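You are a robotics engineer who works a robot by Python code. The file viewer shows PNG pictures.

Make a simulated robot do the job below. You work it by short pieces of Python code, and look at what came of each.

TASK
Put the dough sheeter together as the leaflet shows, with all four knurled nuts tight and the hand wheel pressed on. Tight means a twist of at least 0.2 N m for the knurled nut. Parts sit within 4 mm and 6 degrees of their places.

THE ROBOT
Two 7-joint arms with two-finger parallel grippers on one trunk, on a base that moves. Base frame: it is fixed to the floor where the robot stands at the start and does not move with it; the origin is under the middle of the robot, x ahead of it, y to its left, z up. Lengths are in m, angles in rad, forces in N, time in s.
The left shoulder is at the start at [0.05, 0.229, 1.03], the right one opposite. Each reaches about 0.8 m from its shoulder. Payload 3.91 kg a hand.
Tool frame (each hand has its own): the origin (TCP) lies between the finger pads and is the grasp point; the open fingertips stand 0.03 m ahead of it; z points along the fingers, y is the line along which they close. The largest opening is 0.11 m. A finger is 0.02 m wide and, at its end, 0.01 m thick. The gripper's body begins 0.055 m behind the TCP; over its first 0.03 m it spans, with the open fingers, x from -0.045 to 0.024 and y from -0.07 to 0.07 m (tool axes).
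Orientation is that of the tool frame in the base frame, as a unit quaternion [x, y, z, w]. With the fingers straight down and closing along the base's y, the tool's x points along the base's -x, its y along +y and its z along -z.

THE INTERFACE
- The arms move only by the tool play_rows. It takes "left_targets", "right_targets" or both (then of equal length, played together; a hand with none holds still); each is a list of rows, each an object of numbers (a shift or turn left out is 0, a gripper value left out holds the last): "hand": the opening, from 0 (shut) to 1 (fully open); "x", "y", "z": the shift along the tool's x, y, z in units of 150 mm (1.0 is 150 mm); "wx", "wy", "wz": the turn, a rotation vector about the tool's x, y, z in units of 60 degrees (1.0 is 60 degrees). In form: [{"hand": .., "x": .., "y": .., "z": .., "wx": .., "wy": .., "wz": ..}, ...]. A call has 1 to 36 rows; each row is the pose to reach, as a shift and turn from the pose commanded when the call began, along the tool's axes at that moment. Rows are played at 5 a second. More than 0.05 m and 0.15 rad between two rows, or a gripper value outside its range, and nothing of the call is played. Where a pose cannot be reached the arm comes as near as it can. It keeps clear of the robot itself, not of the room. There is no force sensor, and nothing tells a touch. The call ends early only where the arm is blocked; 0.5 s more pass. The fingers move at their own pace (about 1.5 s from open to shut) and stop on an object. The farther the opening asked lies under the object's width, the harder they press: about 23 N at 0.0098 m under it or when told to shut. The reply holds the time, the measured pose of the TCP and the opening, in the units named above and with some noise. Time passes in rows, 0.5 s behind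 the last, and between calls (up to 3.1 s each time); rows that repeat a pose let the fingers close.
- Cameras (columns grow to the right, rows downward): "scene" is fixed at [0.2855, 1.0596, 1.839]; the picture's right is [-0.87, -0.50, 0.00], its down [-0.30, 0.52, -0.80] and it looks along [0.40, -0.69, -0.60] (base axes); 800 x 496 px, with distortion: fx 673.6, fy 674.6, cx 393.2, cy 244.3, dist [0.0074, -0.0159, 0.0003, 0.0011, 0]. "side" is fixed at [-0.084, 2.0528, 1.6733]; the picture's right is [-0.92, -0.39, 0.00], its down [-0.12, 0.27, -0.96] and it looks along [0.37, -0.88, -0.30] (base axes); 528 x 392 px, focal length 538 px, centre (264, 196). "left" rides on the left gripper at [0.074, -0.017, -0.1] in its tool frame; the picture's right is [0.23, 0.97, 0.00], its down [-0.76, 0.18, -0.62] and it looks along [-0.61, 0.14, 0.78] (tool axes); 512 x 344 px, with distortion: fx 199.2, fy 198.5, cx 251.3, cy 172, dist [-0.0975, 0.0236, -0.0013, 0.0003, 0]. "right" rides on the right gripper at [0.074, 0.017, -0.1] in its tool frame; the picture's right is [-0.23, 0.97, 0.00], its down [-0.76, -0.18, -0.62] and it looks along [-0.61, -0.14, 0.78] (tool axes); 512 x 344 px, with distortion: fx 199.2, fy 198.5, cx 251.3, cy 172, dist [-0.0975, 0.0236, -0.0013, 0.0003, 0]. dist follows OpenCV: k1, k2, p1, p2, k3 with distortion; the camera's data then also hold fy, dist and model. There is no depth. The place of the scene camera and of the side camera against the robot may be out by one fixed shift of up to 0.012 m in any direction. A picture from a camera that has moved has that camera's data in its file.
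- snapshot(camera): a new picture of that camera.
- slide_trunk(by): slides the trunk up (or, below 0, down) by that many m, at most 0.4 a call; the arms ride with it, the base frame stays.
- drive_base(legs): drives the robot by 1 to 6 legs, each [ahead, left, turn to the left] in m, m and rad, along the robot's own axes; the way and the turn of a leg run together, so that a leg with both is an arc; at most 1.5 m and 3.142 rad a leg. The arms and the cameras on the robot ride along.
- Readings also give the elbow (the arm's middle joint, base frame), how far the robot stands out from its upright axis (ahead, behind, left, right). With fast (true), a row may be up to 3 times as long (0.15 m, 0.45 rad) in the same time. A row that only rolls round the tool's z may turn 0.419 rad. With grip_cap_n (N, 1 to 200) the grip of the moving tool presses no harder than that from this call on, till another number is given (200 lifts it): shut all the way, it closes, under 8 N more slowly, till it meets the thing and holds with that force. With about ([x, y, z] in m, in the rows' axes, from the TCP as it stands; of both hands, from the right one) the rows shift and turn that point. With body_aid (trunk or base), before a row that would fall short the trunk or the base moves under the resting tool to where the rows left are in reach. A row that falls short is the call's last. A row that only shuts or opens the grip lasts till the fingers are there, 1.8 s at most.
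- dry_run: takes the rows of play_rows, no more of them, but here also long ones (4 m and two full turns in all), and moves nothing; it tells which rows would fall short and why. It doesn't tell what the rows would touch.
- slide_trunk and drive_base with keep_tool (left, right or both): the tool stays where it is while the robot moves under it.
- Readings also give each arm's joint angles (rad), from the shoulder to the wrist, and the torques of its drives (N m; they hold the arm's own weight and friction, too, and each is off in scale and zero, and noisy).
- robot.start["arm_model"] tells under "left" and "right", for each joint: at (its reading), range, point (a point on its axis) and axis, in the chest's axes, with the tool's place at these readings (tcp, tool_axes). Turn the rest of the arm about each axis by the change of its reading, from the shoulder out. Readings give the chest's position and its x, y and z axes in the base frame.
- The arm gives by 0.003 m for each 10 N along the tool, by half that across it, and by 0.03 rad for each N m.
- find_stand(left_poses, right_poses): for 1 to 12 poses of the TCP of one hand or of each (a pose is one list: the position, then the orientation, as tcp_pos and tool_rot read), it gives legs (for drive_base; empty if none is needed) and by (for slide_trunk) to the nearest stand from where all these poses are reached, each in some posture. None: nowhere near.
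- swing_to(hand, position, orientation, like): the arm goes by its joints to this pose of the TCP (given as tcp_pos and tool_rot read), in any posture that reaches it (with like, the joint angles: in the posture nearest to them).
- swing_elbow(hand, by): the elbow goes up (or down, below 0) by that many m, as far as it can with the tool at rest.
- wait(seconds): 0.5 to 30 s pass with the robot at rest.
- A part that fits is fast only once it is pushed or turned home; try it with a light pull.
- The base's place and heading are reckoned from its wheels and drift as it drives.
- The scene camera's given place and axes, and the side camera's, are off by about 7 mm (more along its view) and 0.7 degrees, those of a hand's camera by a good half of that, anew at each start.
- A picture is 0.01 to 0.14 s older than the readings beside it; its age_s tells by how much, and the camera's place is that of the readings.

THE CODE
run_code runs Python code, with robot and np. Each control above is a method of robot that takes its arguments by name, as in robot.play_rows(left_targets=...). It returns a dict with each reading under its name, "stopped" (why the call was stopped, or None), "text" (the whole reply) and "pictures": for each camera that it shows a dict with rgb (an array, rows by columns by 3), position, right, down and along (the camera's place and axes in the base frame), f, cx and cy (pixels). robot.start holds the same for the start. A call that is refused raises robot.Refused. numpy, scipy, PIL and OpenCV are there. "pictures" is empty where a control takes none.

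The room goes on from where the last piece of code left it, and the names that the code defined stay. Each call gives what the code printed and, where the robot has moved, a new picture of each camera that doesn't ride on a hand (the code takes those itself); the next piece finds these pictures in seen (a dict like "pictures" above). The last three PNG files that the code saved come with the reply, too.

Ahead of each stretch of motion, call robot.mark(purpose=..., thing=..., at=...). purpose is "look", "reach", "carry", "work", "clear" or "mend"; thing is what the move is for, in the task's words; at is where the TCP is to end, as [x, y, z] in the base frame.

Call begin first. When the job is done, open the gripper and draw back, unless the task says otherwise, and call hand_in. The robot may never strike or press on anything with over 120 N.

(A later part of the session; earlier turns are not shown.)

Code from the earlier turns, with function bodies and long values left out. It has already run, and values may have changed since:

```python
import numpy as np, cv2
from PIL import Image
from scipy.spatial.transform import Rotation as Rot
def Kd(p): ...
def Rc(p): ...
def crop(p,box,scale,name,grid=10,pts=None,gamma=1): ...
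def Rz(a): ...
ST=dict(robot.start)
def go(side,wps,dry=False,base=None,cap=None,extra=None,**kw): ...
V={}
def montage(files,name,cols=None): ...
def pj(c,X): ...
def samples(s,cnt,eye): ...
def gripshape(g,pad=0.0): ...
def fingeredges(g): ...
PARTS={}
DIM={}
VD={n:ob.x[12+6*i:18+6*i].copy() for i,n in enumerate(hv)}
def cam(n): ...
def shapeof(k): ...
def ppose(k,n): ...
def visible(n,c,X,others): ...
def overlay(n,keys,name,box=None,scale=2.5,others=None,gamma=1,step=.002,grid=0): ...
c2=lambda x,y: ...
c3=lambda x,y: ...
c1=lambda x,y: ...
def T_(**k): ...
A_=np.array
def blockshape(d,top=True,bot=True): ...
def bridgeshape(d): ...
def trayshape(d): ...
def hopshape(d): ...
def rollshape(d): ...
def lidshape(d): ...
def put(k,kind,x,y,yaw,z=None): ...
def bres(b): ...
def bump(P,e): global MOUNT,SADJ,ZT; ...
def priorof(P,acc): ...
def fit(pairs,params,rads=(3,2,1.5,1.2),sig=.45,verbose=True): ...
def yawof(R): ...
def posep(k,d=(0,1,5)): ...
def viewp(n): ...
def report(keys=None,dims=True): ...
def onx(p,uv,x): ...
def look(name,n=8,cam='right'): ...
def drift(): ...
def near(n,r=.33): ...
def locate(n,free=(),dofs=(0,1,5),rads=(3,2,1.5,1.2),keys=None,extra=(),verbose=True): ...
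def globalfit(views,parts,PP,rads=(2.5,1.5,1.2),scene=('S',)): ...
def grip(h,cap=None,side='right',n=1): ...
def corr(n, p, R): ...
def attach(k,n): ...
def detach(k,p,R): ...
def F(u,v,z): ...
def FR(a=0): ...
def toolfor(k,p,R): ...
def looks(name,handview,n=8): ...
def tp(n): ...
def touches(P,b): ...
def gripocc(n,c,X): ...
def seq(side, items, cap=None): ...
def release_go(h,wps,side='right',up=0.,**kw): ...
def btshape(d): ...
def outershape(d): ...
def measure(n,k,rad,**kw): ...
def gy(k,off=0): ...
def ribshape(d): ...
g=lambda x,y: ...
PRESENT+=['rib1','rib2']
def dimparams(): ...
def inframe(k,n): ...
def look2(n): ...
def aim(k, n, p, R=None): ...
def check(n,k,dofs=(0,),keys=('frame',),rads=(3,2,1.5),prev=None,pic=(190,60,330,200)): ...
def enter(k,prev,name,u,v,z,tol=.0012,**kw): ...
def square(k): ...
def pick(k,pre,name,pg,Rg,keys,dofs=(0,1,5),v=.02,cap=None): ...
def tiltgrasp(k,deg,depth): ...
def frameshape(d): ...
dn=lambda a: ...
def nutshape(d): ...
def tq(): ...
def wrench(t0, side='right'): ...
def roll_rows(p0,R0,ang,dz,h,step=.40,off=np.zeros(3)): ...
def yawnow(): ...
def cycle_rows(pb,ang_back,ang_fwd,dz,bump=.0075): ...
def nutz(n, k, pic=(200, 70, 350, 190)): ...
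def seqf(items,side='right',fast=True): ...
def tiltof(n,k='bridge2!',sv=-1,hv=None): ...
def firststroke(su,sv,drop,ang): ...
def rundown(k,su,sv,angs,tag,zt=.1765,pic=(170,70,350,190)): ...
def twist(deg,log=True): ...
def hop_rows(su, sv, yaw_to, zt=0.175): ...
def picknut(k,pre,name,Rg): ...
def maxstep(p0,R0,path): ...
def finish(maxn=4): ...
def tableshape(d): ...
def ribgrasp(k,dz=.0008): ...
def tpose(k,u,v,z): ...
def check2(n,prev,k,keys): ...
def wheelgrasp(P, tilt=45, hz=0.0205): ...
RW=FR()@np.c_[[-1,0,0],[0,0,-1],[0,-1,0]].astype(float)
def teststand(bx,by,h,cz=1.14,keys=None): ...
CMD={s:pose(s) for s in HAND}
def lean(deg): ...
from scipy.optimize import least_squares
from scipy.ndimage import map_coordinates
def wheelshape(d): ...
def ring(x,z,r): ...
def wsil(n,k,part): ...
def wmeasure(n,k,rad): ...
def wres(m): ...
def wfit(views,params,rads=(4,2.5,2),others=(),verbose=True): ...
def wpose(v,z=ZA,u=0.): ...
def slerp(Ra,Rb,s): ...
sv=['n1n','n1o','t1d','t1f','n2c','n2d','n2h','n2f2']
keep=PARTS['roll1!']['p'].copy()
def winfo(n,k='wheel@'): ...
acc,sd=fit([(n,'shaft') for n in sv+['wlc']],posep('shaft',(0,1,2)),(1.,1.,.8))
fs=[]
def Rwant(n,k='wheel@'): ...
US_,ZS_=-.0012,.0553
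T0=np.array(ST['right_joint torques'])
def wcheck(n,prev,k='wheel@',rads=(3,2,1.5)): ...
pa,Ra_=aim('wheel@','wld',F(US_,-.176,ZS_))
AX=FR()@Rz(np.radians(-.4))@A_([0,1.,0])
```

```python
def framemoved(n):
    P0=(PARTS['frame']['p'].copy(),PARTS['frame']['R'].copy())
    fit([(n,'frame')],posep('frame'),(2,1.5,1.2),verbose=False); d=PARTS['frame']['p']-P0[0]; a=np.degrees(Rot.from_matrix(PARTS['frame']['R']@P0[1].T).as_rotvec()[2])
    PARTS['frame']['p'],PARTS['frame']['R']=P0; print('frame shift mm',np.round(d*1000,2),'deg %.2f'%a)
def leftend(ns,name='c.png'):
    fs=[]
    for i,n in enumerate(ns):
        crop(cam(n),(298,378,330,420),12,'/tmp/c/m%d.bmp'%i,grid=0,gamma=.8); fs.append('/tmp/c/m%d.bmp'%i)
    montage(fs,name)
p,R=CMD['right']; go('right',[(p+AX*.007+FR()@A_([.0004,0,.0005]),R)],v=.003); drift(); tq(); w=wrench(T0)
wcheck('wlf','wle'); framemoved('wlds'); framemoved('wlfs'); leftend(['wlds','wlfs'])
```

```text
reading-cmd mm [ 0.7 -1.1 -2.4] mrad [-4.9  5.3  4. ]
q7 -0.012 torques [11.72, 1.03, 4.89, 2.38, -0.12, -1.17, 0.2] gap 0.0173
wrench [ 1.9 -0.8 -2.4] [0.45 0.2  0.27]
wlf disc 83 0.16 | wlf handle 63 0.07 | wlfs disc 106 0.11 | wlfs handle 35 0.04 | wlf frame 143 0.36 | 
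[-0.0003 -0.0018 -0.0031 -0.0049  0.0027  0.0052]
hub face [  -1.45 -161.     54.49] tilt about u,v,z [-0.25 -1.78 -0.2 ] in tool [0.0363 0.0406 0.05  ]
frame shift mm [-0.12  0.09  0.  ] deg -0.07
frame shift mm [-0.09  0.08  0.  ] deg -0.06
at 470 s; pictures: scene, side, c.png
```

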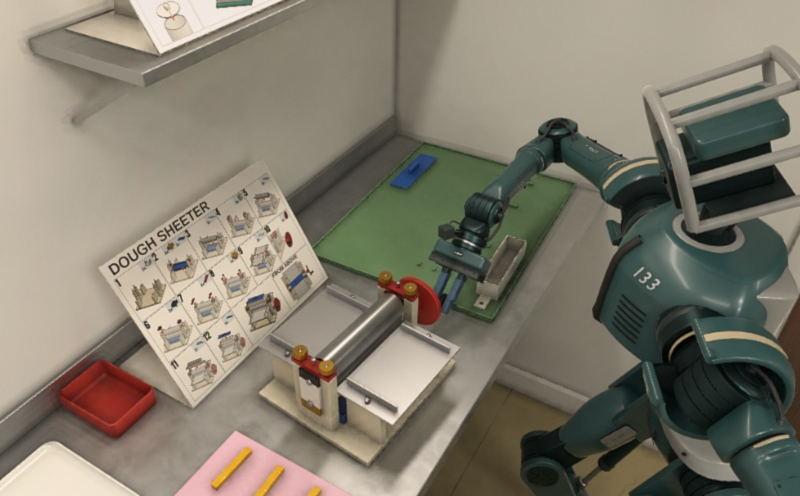

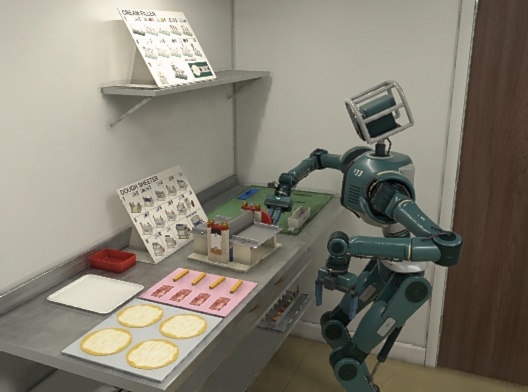

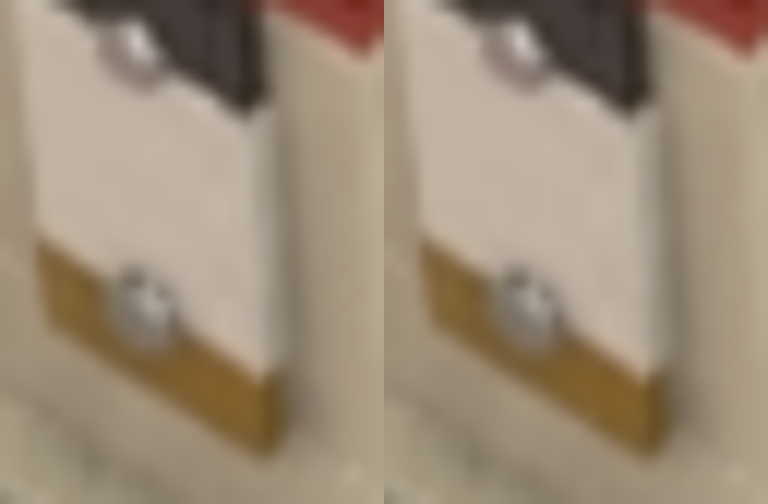

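```python
p,R=CMD['right']; go('right',[(p+AX*.006,R)],v=.003); drift(); tq(); w=wrench(T0)
wcheck('wlg','wlf'); framemoved('wlgs'); leftend(['wlds','wlgs'])
```

```text
reading-cmd mm [ 1.2 -1.5 -2.1] mrad [-7.3  5.2  1. ]
q7 0.009 torques [11.76, 2.0, 4.76, 2.5, -0.23, -1.37, 0.12] gap 0.0173
wrench [ 2.2  1.1 -2.3] [0.04 0.36 0.28]
wlg disc 78 0.15 | wlg handle 63 0.09 | wlgs disc 100 0.12 | wlgs handle 35 0.08 | wlg frame 153 0.25 | 
[-0.0004 -0.0023 -0.0028 -0.0067  0.0043  0.0026]
hub face [  -1.29 -155.66   54.61] tilt about u,v,z [-0.39 -1.92 -0.33] in tool [0.0362 0.0405 0.0501]
frame shift mm [-0.1   0.08  0.  ] deg -0.06
at 471 s; pictures: scene, side, c.png
```

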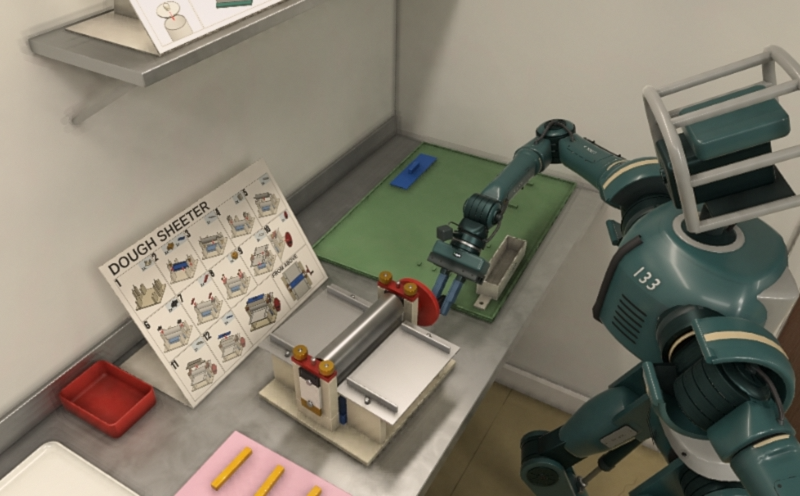

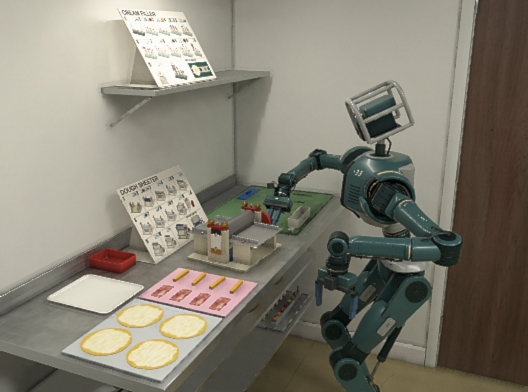

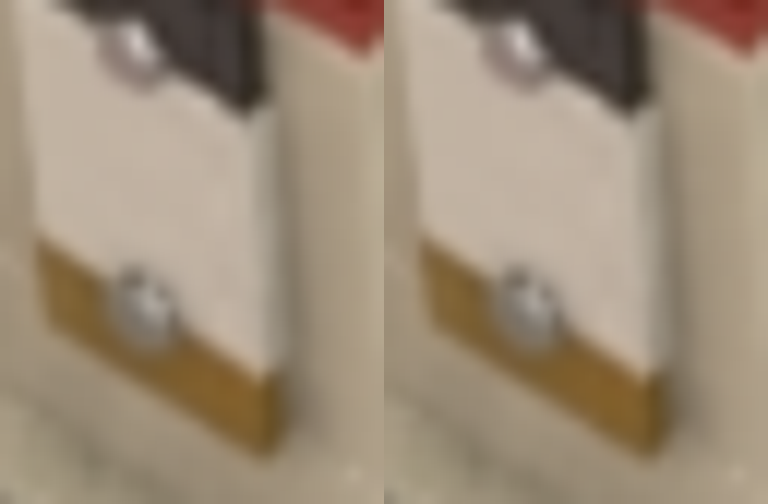

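```python
p,R=CMD['right']; go('right',[(p+AX*.004,R)],v=.003); drift(); tq(); w=wrench(T0)
wcheck('wlh','wlg'); framemoved('wlhs'); leftend(['wlds','wlhs'])
```

```text
reading-cmd mm [ 0.7 -3.8 -2.2] mrad [-5.5  4.3 -0.9]
q7 0.023 torques [12.54, -1.11, 5.42, 0.75, -0.3, -2.31, 0.02] gap 0.0173
wrench [ -4.7 -10.2   0.8] [ 0.18 -0.29 -0.48]
wlh disc 76 0.16 | wlh handle 63 0.13 | wlhs disc 96 0.16 | wlhs handle 35 0.10 | wlh frame 160 0.28 | 
[-0.0003 -0.0043 -0.0029 -0.0068  0.0027  0.0002]
hub face [  -0.78 -153.77   54.25] tilt about u,v,z [-0.48 -1.63 -0.5 ] in tool [0.036  0.0406 0.0502]
frame shift mm [-0.11  0.1   0.  ] deg -0.06
at 472 s; pictures: scene, side, c.png
```

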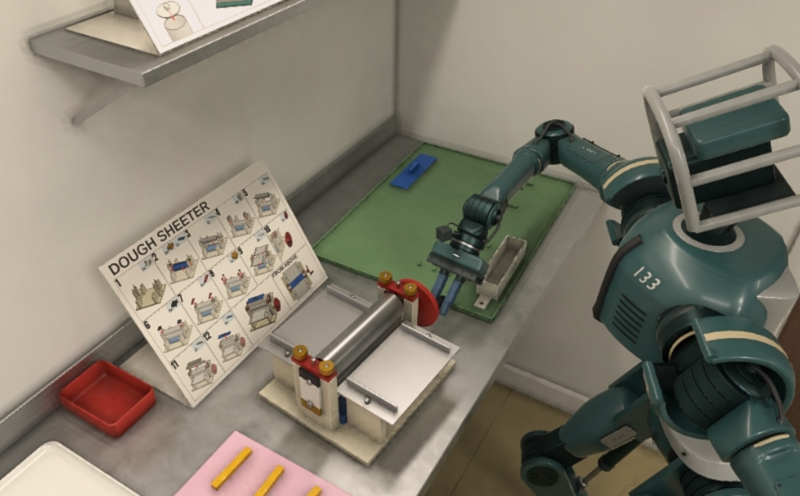

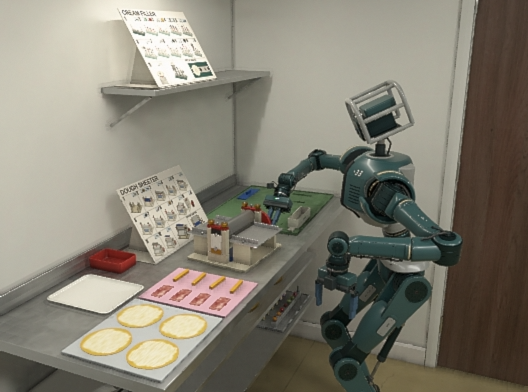

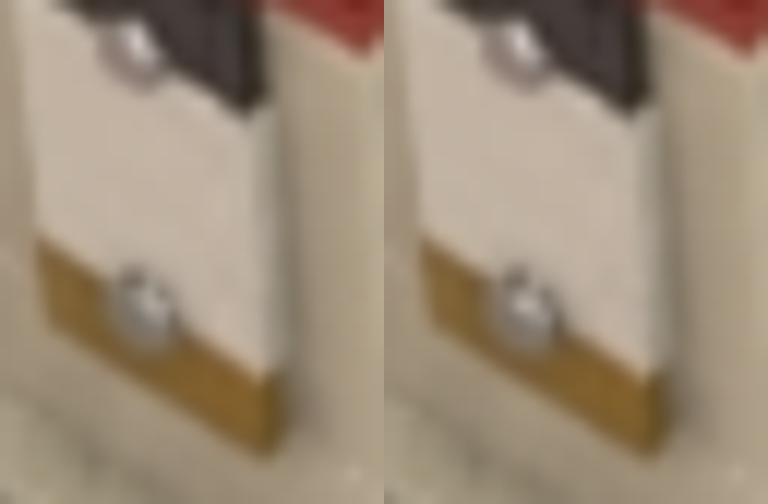

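```python
def rollshift(n,ref='wlds'):
    a=V[ref]['rgb'].mean(2); b=V[n]['rgb'].mean(2); c=cam(ref); X=F(0,.135,.0553); u0=pj(c,X[None])[0]; du=pj(c,(X+FR()[:,1]*.001)[None])[0]-u0
    gx,gy_=np.meshgrid(np.arange(-2,2.1,.5),np.arange(-2,2.1,.5)); m=gx**2+gy_**2<=4.1; px=u0[0]+gx[m]; py=u0[1]+gy_[m]
    A=map_coordinates(a,[py,px],order=3); best=[]
    for s in np.arange(-4,7,.1):
        B=map_coordinates(b,[py+s*du[1],px+s*du[0]],order=3); best.append((np.var(A-B),s))
    print('roller shift mm %.1f'%min(best)[1]); return min(best)[1]
rollshift('wlgs'); rollshift('wlhs')
p,R=CMD['right']; go('right',[(p+AX*.004,R)],v=.003); drift(); tq(); w=wrench(T0)
wcheck('wli','wlh'); framemoved('wlis'); rollshift('wlis'); leftend(['wlds','wlis'])
```

```text
roller shift mm 0.1
roller shift mm 1.1
reading-cmd mm [ 0.4 -7.7 -2.2] mrad [-5.5  4.3 -0.9]
q7 0.023 torques [13.64, -4.15, 6.42, 0.95, -0.33, -3.42, 0.01] gap 0.0173
wrench [ -6.3 -19.7   1.2] [ 0.28 -0.35 -0.55]
wli disc 72 0.12 | wli handle 63 0.09 | wlis disc 92 0.14 | wlis handle 33 0.12 | wli frame 127 0.30 | 
[-0.     -0.0072 -0.0025 -0.0069  0.0021  0.0077]
hub face [  -0.88 -152.28   55.18] tilt about u,v,z [-0.04 -1.3   0.05] in tool [0.0364 0.0403 0.0499]
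frame shift mm [-0.12  0.11  0.  ] deg -0.06
roller shift mm 1.1
at 473 s; pictures: scene, side, c.png
```

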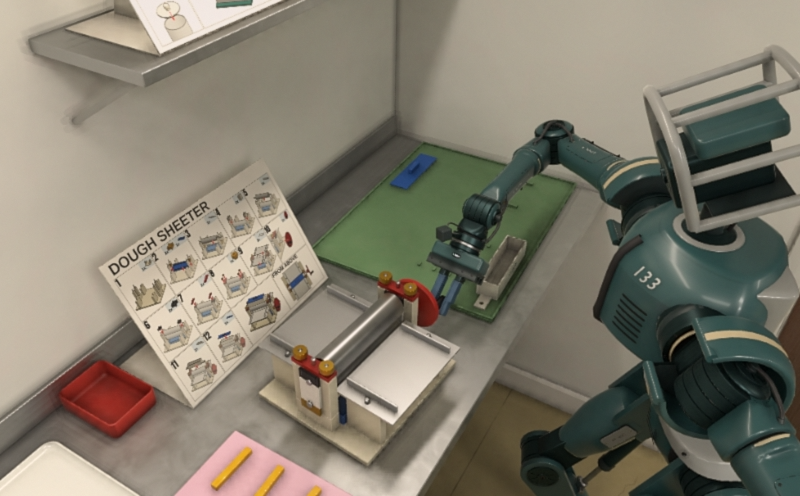

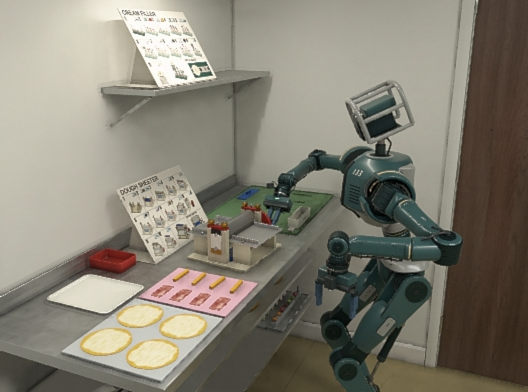

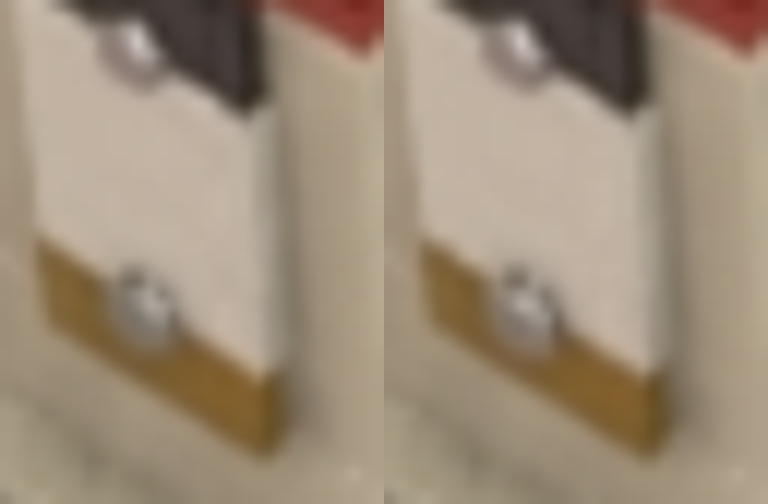

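```python
p,R=CMD['right']; go('right',[(p+AX*.003,R)],v=.003); drift(); tq(); w=wrench(T0)
wcheck('wlj','wli'); framemoved('wljs'); rollshift('wljs')
fs=[]
for i,n in enumerate(['wlgs','wlhs','wlis','wljs']):
    crop(cam(n),(395,270,460,330),8,'/tmp/c/m%d.bmp'%i,grid=0,gamma=.8); fs.append('/tmp/c/m%d.bmp'%i)
montage(fs,'c.png',2); overlay('wlj',['frame','wheel@','brass2!'],'a.png',(150,0,420,200),4.5,gamma=.9,others=PRESENT)
```

```text
reading-cmd mm [ -0.2 -10.5  -2.2] mrad [-6.9  2.7 -7.8]
q7 0.035 torques [13.5, -5.48, 6.33, 2.88, -0.29, -4.49, 0.24] gap 0.0173
wrench [ -1.5 -24.8   2.3] [-0.21  0.29  0.36]
wlj disc 75 0.13 | wlj handle 63 0.06 | wljs disc 94 0.13 | wljs handle 34 0.12 | wlj frame 127 0.30 | 
[-0.0007 -0.0098 -0.002  -0.0075  0.0031  0.0042]
hub face [  -1.12 -152.     55.47] tilt about u,v,z [-0.17 -1.44 -0.01] in tool [0.0363 0.0403 0.0501]
frame shift mm [-0.09  0.09  0.  ] deg -0.06
roller shift mm 1.3
at 474 s; pictures: scene, side, c.png, a.png
```

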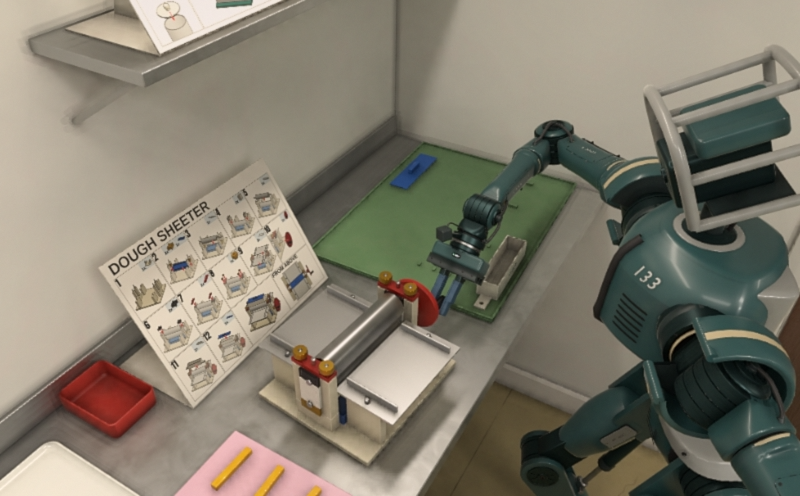

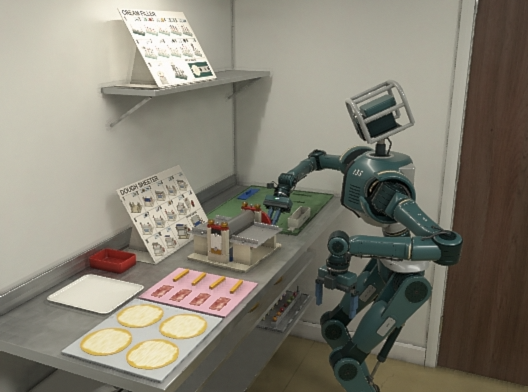

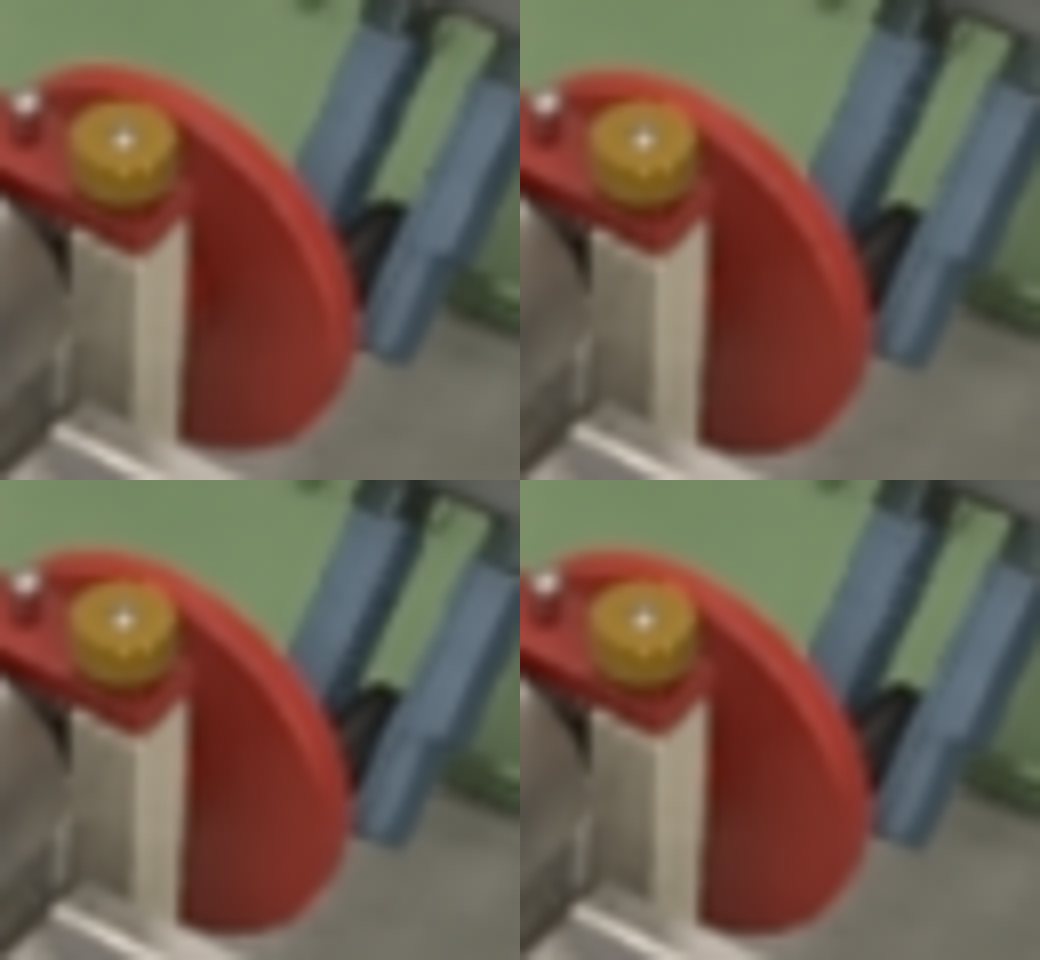

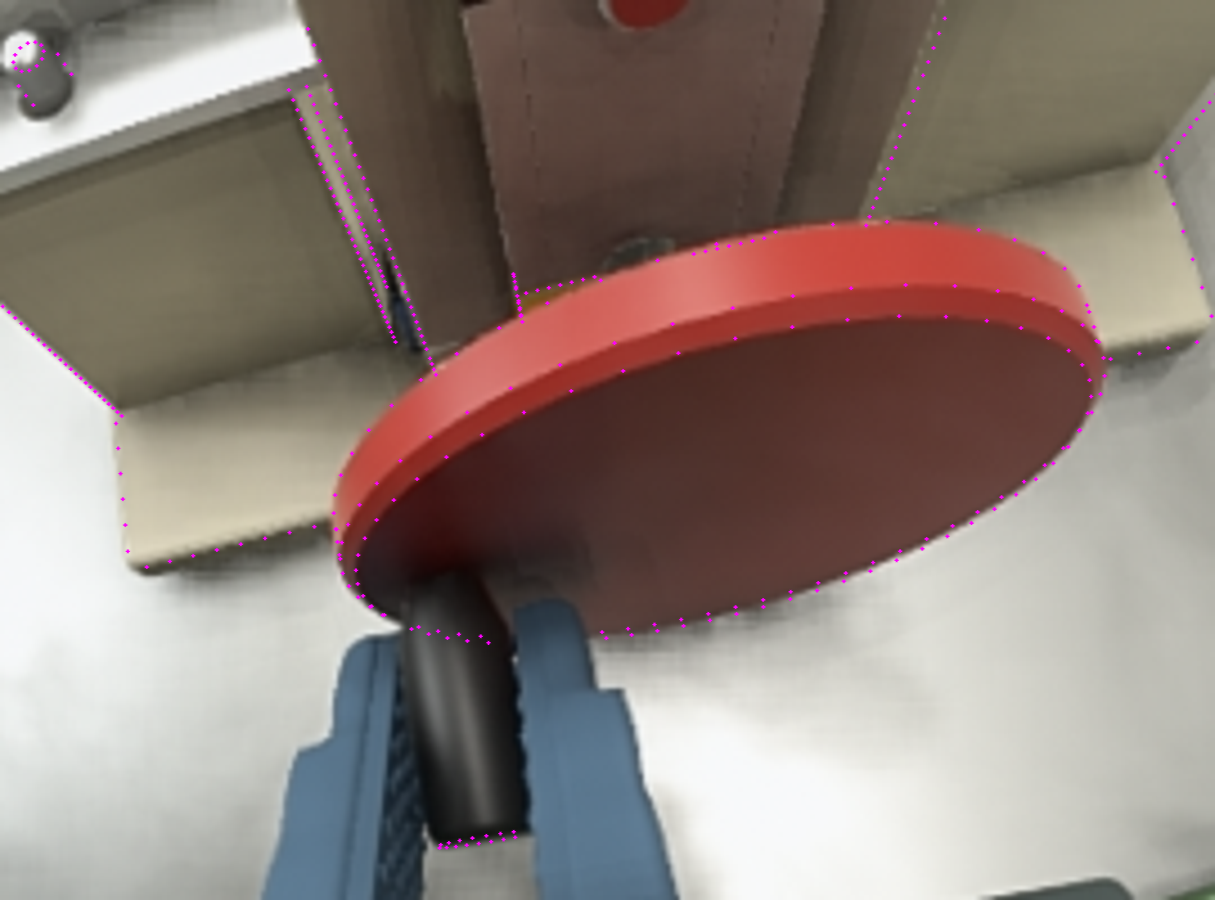

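```python
def wheelv(n):
    PARTS['wtmp']=dict(kind='wheel',p=F(-.001,-.153,.0552),R=ppose('wheel@',V[n]['hv'])[1] if 'wheel@' in V[n]['parts'] else RW)
    for rad in (3,2,1.5):
        M=[m for m in wmeasure(n,'wtmp',rad) if m[2]=='disc']; p0=PARTS['wtmp']['p'].copy()
        def f(x):
            PARTS['wtmp']['p']=p0+AX*x[0]*1e-3; return wres(M[0])
        s=least_squares(f,[0.],loss='cauchy',f_scale=.3,diff_step=None,x_scale=1.); f(s.x)
    v=(FR().T@(PARTS['wtmp']['p']-F(0,0,0)))[1]*1000; return v
p,R=CMD['right']; go('right',[(p+AX*.0035,R)],v=.003); drift(); tq(); w=wrench(T0)
wcheck('wlk','wlj'); framemoved('wlks')
for n in ['wlfs','wlgs','wlhs','wlis','wljs','wlks']: print(n,'wheel v %.2f'%wheelv(n),end=' '); rollshift(n)
```

```text
reading-cmd mm [ -0.4 -11.5  -1.1] mrad [-6.9  2.7 -7.8]
q7 0.040 torques [14.14, -6.3, 6.45, 2.44, -0.37, -4.34, 0.27] gap 0.0176
wrench [ -2.5 -26.8   2.3] [0.19 0.22 0.37]
wlk disc 82 0.17 | wlk handle 65 0.08 | wlks disc 96 0.13 | wlks handle 32 0.09 | wlk frame 158 0.24 | 
[-0.0013 -0.0119 -0.0026 -0.0112  0.0028 -0.0028]
hub face [  -0.88 -153.49   54.32] tilt about u,v,z [-0.77 -1.57 -0.56] in tool [0.0343 0.0404 0.0486]
frame shift mm [-0.1   0.11  0.  ] deg -0.06
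wlfs wheel v -160.18 roller shift mm 0.1
wlgs wheel v -154.99 roller shift mm 0.1
wlhs wheel v -152.67 roller shift mm 1.1
wlis wheel v -152.46 roller shift mm 1.1
wljs wheel v -152.48 roller shift mm 1.3
wlks wheel v -152.55 roller shift mm 5.6
at 475 s; pictures: scene, side
```

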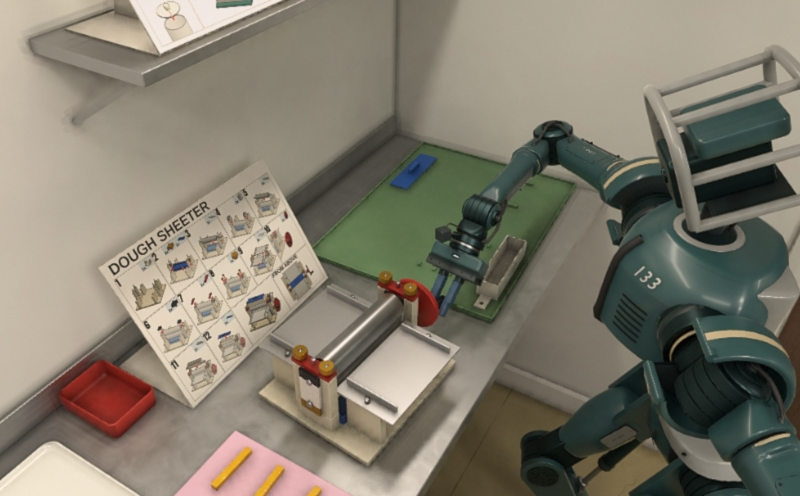

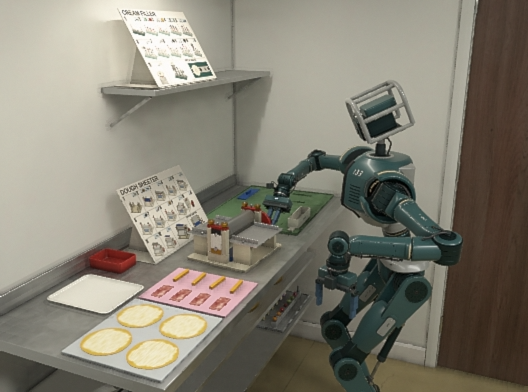

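```python
leftend(['wlds','wljs','wlks'],'b.png')
robot.mark(purpose='work',thing='hand wheel',at=[float(x) for x in CMD['right'][0]-AX*.013])
p,R=CMD['right']; go('right',[(p-AX*.0135,R)],v=.004); drift(); tq(); w=wrench(T0)
wcheck('wll','wlf'); framemoved('wlls'); print('wheel v %.2f'%wheelv('wlls')); rollshift('wlls'); leftend(['wlds','wlks','wlls'])
```

```text
reading-cmd mm [ 1.5  1.1 -1.9] mrad [ 2.1  2.6 -1.5]
q7 0.019 torques [10.67, 2.6, 4.33, 2.32, -0.02, -1.07, 0.08] gap 0.0175
wrench [ 1.9  3.5 -1.6] [-0.08  0.09 -0.04]
wll disc 82 0.16 | wll handle 64 0.16 | wlls disc 101 0.12 | wlls handle 32 0.07 | wll frame 163 0.31 | 
[ 0.0004 -0.0007 -0.0024  0.0007  0.0023  0.0004]
hub face [  -0.61 -155.37   54.18] tilt about u,v,z [-0.63 -1.32 -0.44] in tool [0.0336 0.0405 0.0492]
frame shift mm [-0.04  0.08  0.  ] deg -0.09
wheel v -154.21
roller shift mm -0.5
at 477 s; pictures: scene, side, b.png, c.png
```

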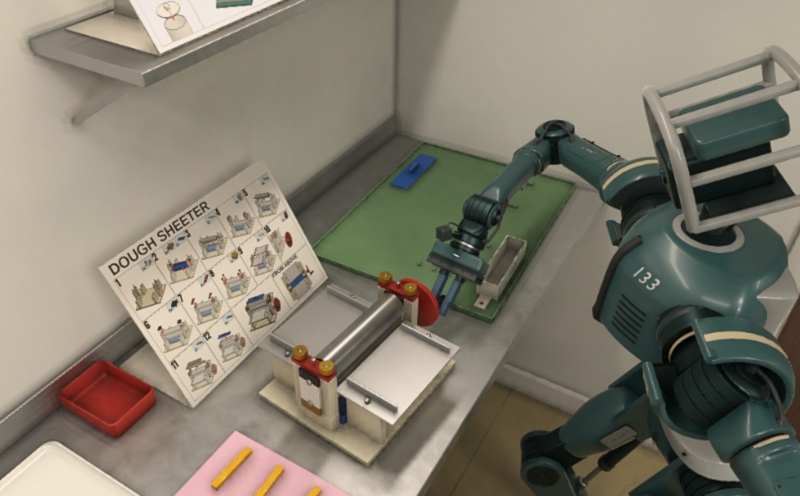

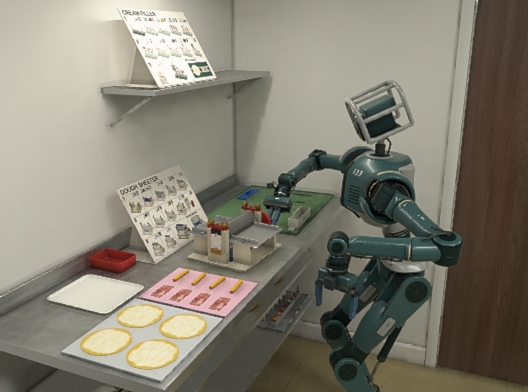

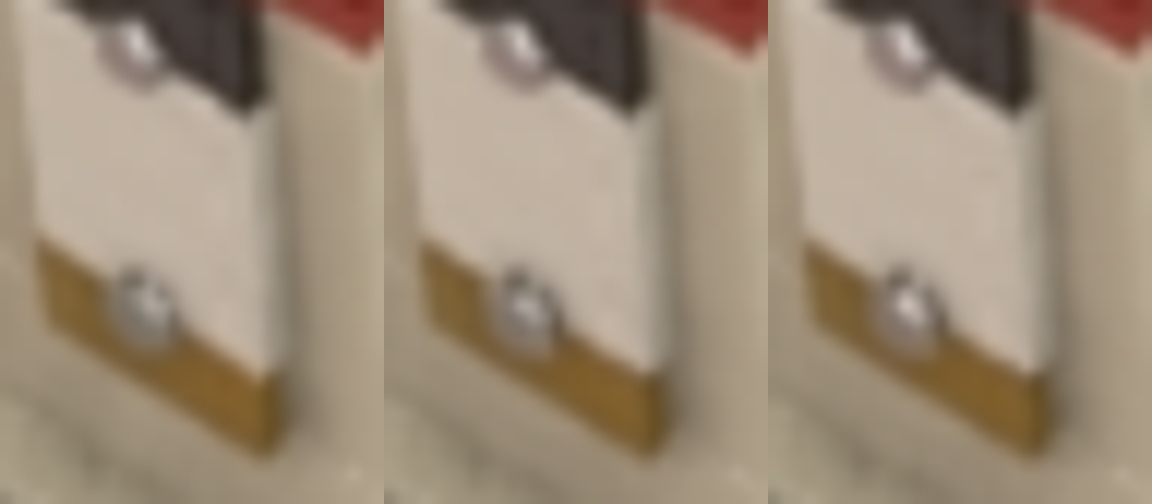

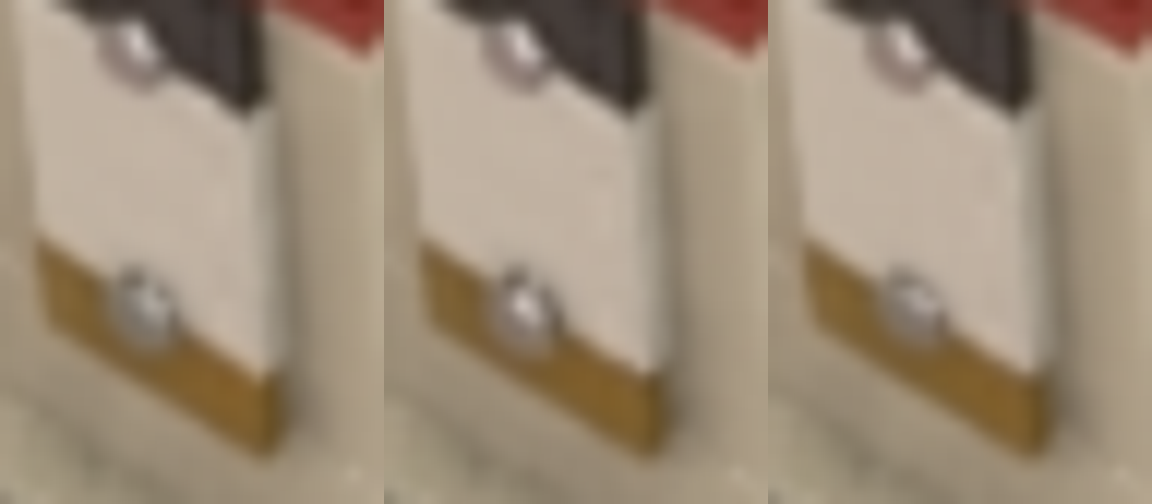

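```python
p,R=CMD['right']; go('right',[(p-AX*.0025,R)],v=.003); drift(); tq(); w=wrench(T0)
wcheck('wlm','wll'); framemoved('wlms'); print('wheel v %.2f'%wheelv('wlms')); rollshift('wlms'); leftend(['wlds','wlks','wlms'])
```

```text
reading-cmd mm [ 2.1  2.8 -1.8] mrad [ 2.1  2.6 -1.5]
q7 0.014 torques [11.27, 4.08, 4.5, 2.39, 0.02, -0.56, 0.05] gap 0.0176
wrench [ 2.7  9.2 -4.5] [ 0.06  0.06 -0.1 ]
wlm disc 83 0.16 | wlm handle 64 0.18 | wlms disc 99 0.11 | wlms handle 33 0.07 | wlm frame 160 0.35 | 
[ 0.0006  0.0007 -0.0026  0.001   0.0002  0.0006]
hub face [  -0.55 -156.48   54.11] tilt about u,v,z [-0.63 -1.14 -0.45] in tool [0.0336 0.0405 0.0492]
frame shift mm [-0.04  0.08  0.  ] deg -0.09
wheel v -155.24
roller shift mm 3.0
at 478 s; pictures: scene, side, c.png
```

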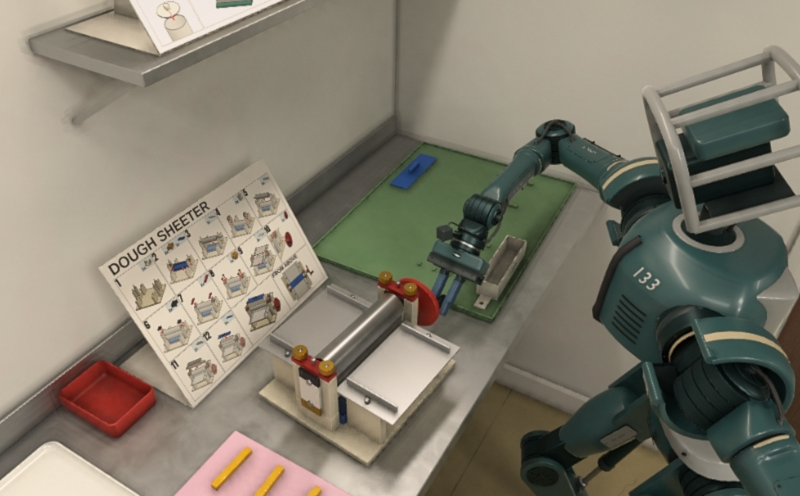

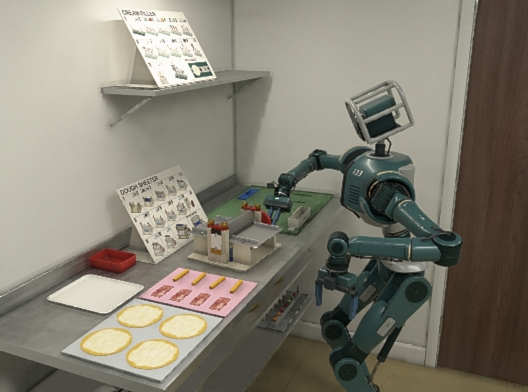

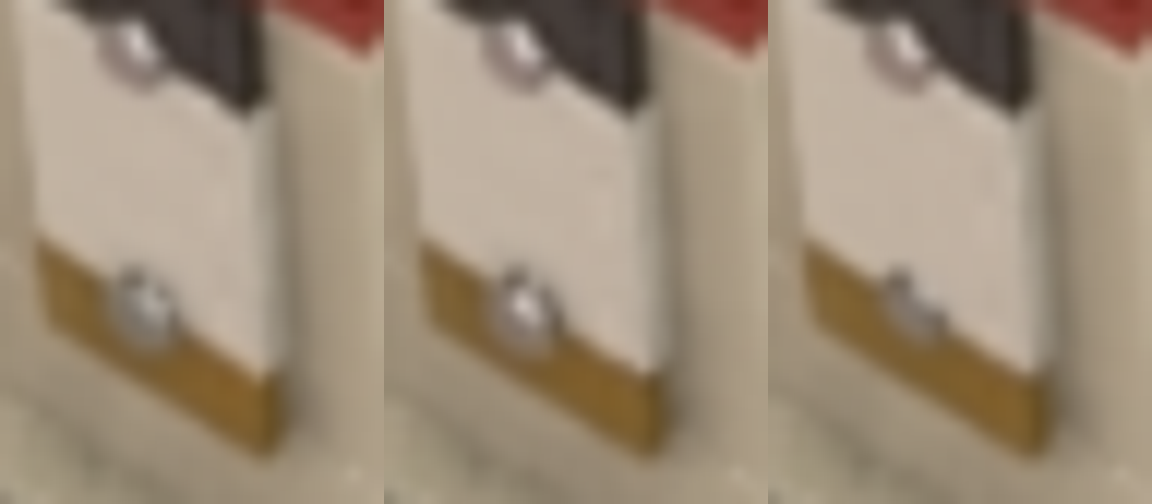

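```python
def ray(n,uv):
    c=cam(n); K,dd=Kd(c); u_=cv2.undistortPoints(A_([[uv]],float),K,A_(dd)).ravel(); d=Rc(c)@A_([u_[0],u_[1],1]); return c['position'],d/np.linalg.norm(d)
def tri2(obs):
    A=np.zeros((3,3)); b=np.zeros(3)
    for n,uv in obs:
        o,d=ray(n,uv); M=np.eye(3)-np.outer(d,d); A+=M; b+=M@o
    return np.linalg.solve(A,b)
Lc=tri2([('w1',(255+600/16-.5,168+425/16-.5)),('n1l',(330+380/10-.5,160+150/10-.5)),('g1f',(384+455/20-.5,158+490/20-.5))])
Ln=tri2([('w1',(255+283/16-.5,168+430/16-.5)),('n1l',(330+197/10-.5,160+315/10-.5)),('g1f',(384+390/20-.5,158+775/20-.5))])
Lf=tri2([('w1',(255+780/16-.5,168+575/16-.5)),('n1l',(330+577/10-.5,160+160/10-.5)),('g1f',(384+710/20-.5,158+437/20-.5))])
print(Lc,Ln,Lf); res=[]
for n in V:
    if V[n].get('cam')!='right': continue
    c=cam(n); X=A_([Lc,Ln]); d=Ln-c['position']; u_=pj(c,X)
    if d@c['along']>0.3*np.linalg.norm(d) and (u_[:,0]>8).all() and (u_[:,0]<504).all() and (u_[:,1]>8).all() and (u_[:,1]<336).all() and not gripocc(n,c,X).any(): res.append((round(float(np.linalg.norm(u_[0]-u_[1])),1),n))
res.sort(reverse=True); print(res[:20])
```

```text
[0.9829 0.216  0.8996] [0.9818 0.1745 0.9006] [0.9922 0.2369 0.9185]
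[(43.3, 'g2e'), (39.0, 'g2d'), (38.6, 'n1g'), (37.5, 'g2c'), (33.3, 'n2d'), (32.2, 'n2c'), (30.6, 'n1f'), (30.5, 'n1e1'), (30.2, 'n1e0'), (30.0, 'n1d'), (29.1, 'n1c'), (26.9, 'r1c'), (25.9, 'n1m'), (25.7, 'r2d'), (24.5, 'f1'), (24.3, 'n1l'), (23.7, 'r2c'), (22.9, 'r1e'), (22.8, 'r2e'), (21.8, 'bt2')]
at 478 s; pictures: none, as the robot has not moved
```

```python
ray2=ray
def ray(p,uv):
    K,dd=Kd(p); u_=cv2.undistortPoints(A_([[uv]],float),K,A_(dd)).ravel(); d=Rc(p)@A_([u_[0],u_[1],1]); return d/np.linalg.norm(d)
ev=(Lc-Ln)/np.linalg.norm(Lc-Ln); eu=Lf-Lc; eu-=ev*(eu@ev); eu/=np.linalg.norm(eu)
sc=np.linalg.norm(Lc-Ln)/.178   # leaflet metres per model metre
def flat(n,res=.0005):
    vs_=np.arange(.17,-.25,-res); us_=np.arange(.17,-.17,-res); UU,VV=np.meshgrid(us_,vs_,indexing='ij')
    X=Lc+sc*(UU.reshape(-1,1)*eu+VV.reshape(-1,1)*ev); c=cam(n); uv=pj(c,X)
    return cv2.remap(c['rgb'].astype(np.float32),uv[:,0].reshape(UU.shape).astype(np.float32),uv[:,1].reshape(UU.shape).astype(np.float32),cv2.INTER_CUBIC)
fs=[]; FL={}
for i,n in enumerate(['g2e','n1g','n2d','n1f','n1m','n1l']):
    FL[n]=flat(n); Image.fromarray(np.clip(FL[n],0,255).astype(np.uint8)).resize((560,453)).save('/tmp/c/m%d.bmp'%i); fs.append('/tmp/c/m%d.bmp'%i)
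montage(fs,'a.png',3)
```

```text
at 478 s; pictures: a.png
```

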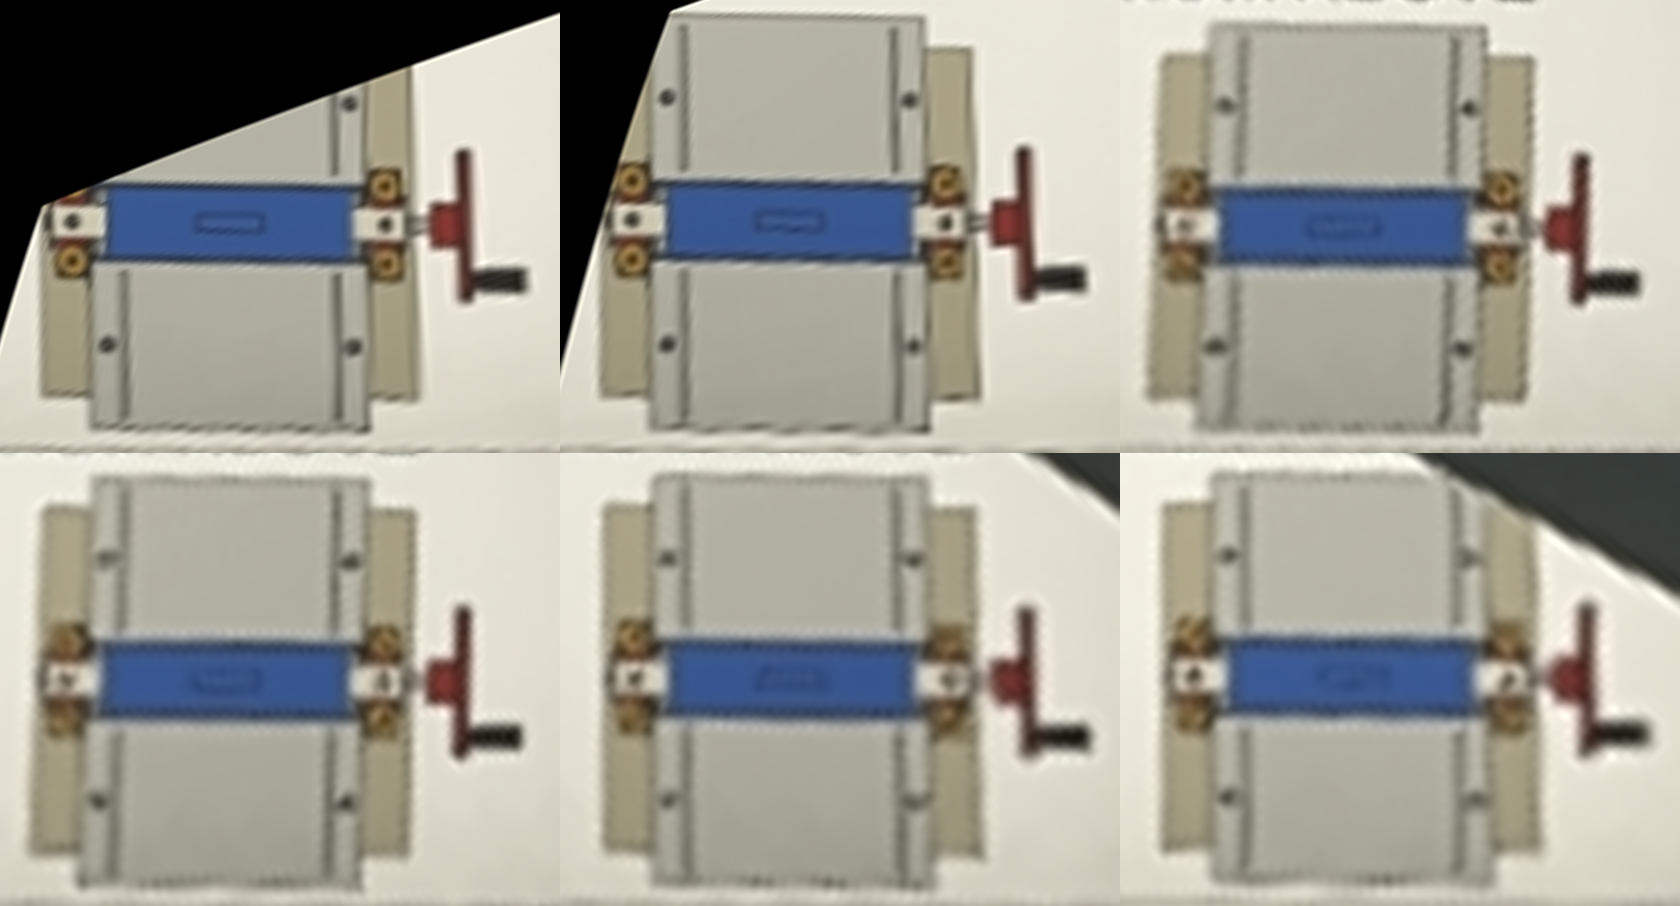

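```python
print({k:round(float(v)*1000,2) for k,v in DIM['hopper'].items()},PARTS['hopper']['p'])
print({k:round(float(v)*1000,2) for k,v in DIM['lid'].items()},PARTS['lid']['p'])
res=[]
for n in V:
    p=V[n]
    if p.get('cam')!='right' or n.startswith('wl'): continue
    c=cam(n); X=PARTS['hopper']['p']+[0,0,.02]; d=X-c['position']; u_=pj(c,X[None])[0]
    if d@c['along']>0.4*np.linalg.norm(d) and 20<u_[0]<492 and 20<u_[1]<330 and not gripocc(n,c,X[None])[0]: res.append((round(float(np.linalg.norm(d)),2),n,np.round(u_)))
res.sort(key=lambda a:a[0]); print(res[:12]); fs=[]
for i,a in enumerate(res[:4]):
    u_=a[2].astype(int); overlay(a[1],['hopper'],'/tmp/c/m%d.bmp'%i,(u_[0]-100,u_[1]-70,u_[0]+100,u_[1]+70),3.5,others=['hopper']); fs.append('/tmp/c/m%d.bmp'%i)
montage(fs,'a.png',2); overlay('wlms',['hopper'],'b.png',(460,220,550,320),9,step=.004)
```

```text
{'a': 23.95, 'b': 89.74, 'H': 38.08, 't': 3.0, 'ta': 12.0, 'tb': 131.79, 'tt': 2.67, 'vh': 118.18, 'rh': 4.44} [ 0.6301 -0.0676  0.8666]
{'a': 25.7, 'b': 91.7, 'z0': 5.0, 'H': 6.0, 'ha': 5.62, 'hb': 24.98, 'hh': 15.39} [ 1.0002 -0.3471  0.8674]
[(0.18, 'r1b', array([159., 158.])), (0.22, 'r1a', array([177., 127.])), (0.22, 'r2b', array([ 82., 180.])), (0.25, 'r2a', array([112., 151.])), (0.35, 'w3', array([ 34., 100.])), (0.41, 'bt0', array([ 34., 196.])), (0.41, 'b2e', array([482.,  93.])), (0.42, 'b2c', array([483.,  97.])), (0.42, 'b2d', array([476.,  91.])), (0.42, 'k2c', array([482., 125.])), (0.42, 'n2i0', array([ 38., 115.])), (0.42, 't2g', array([491.,  47.]))]
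at 478 s; pictures: a.png, b.png
```

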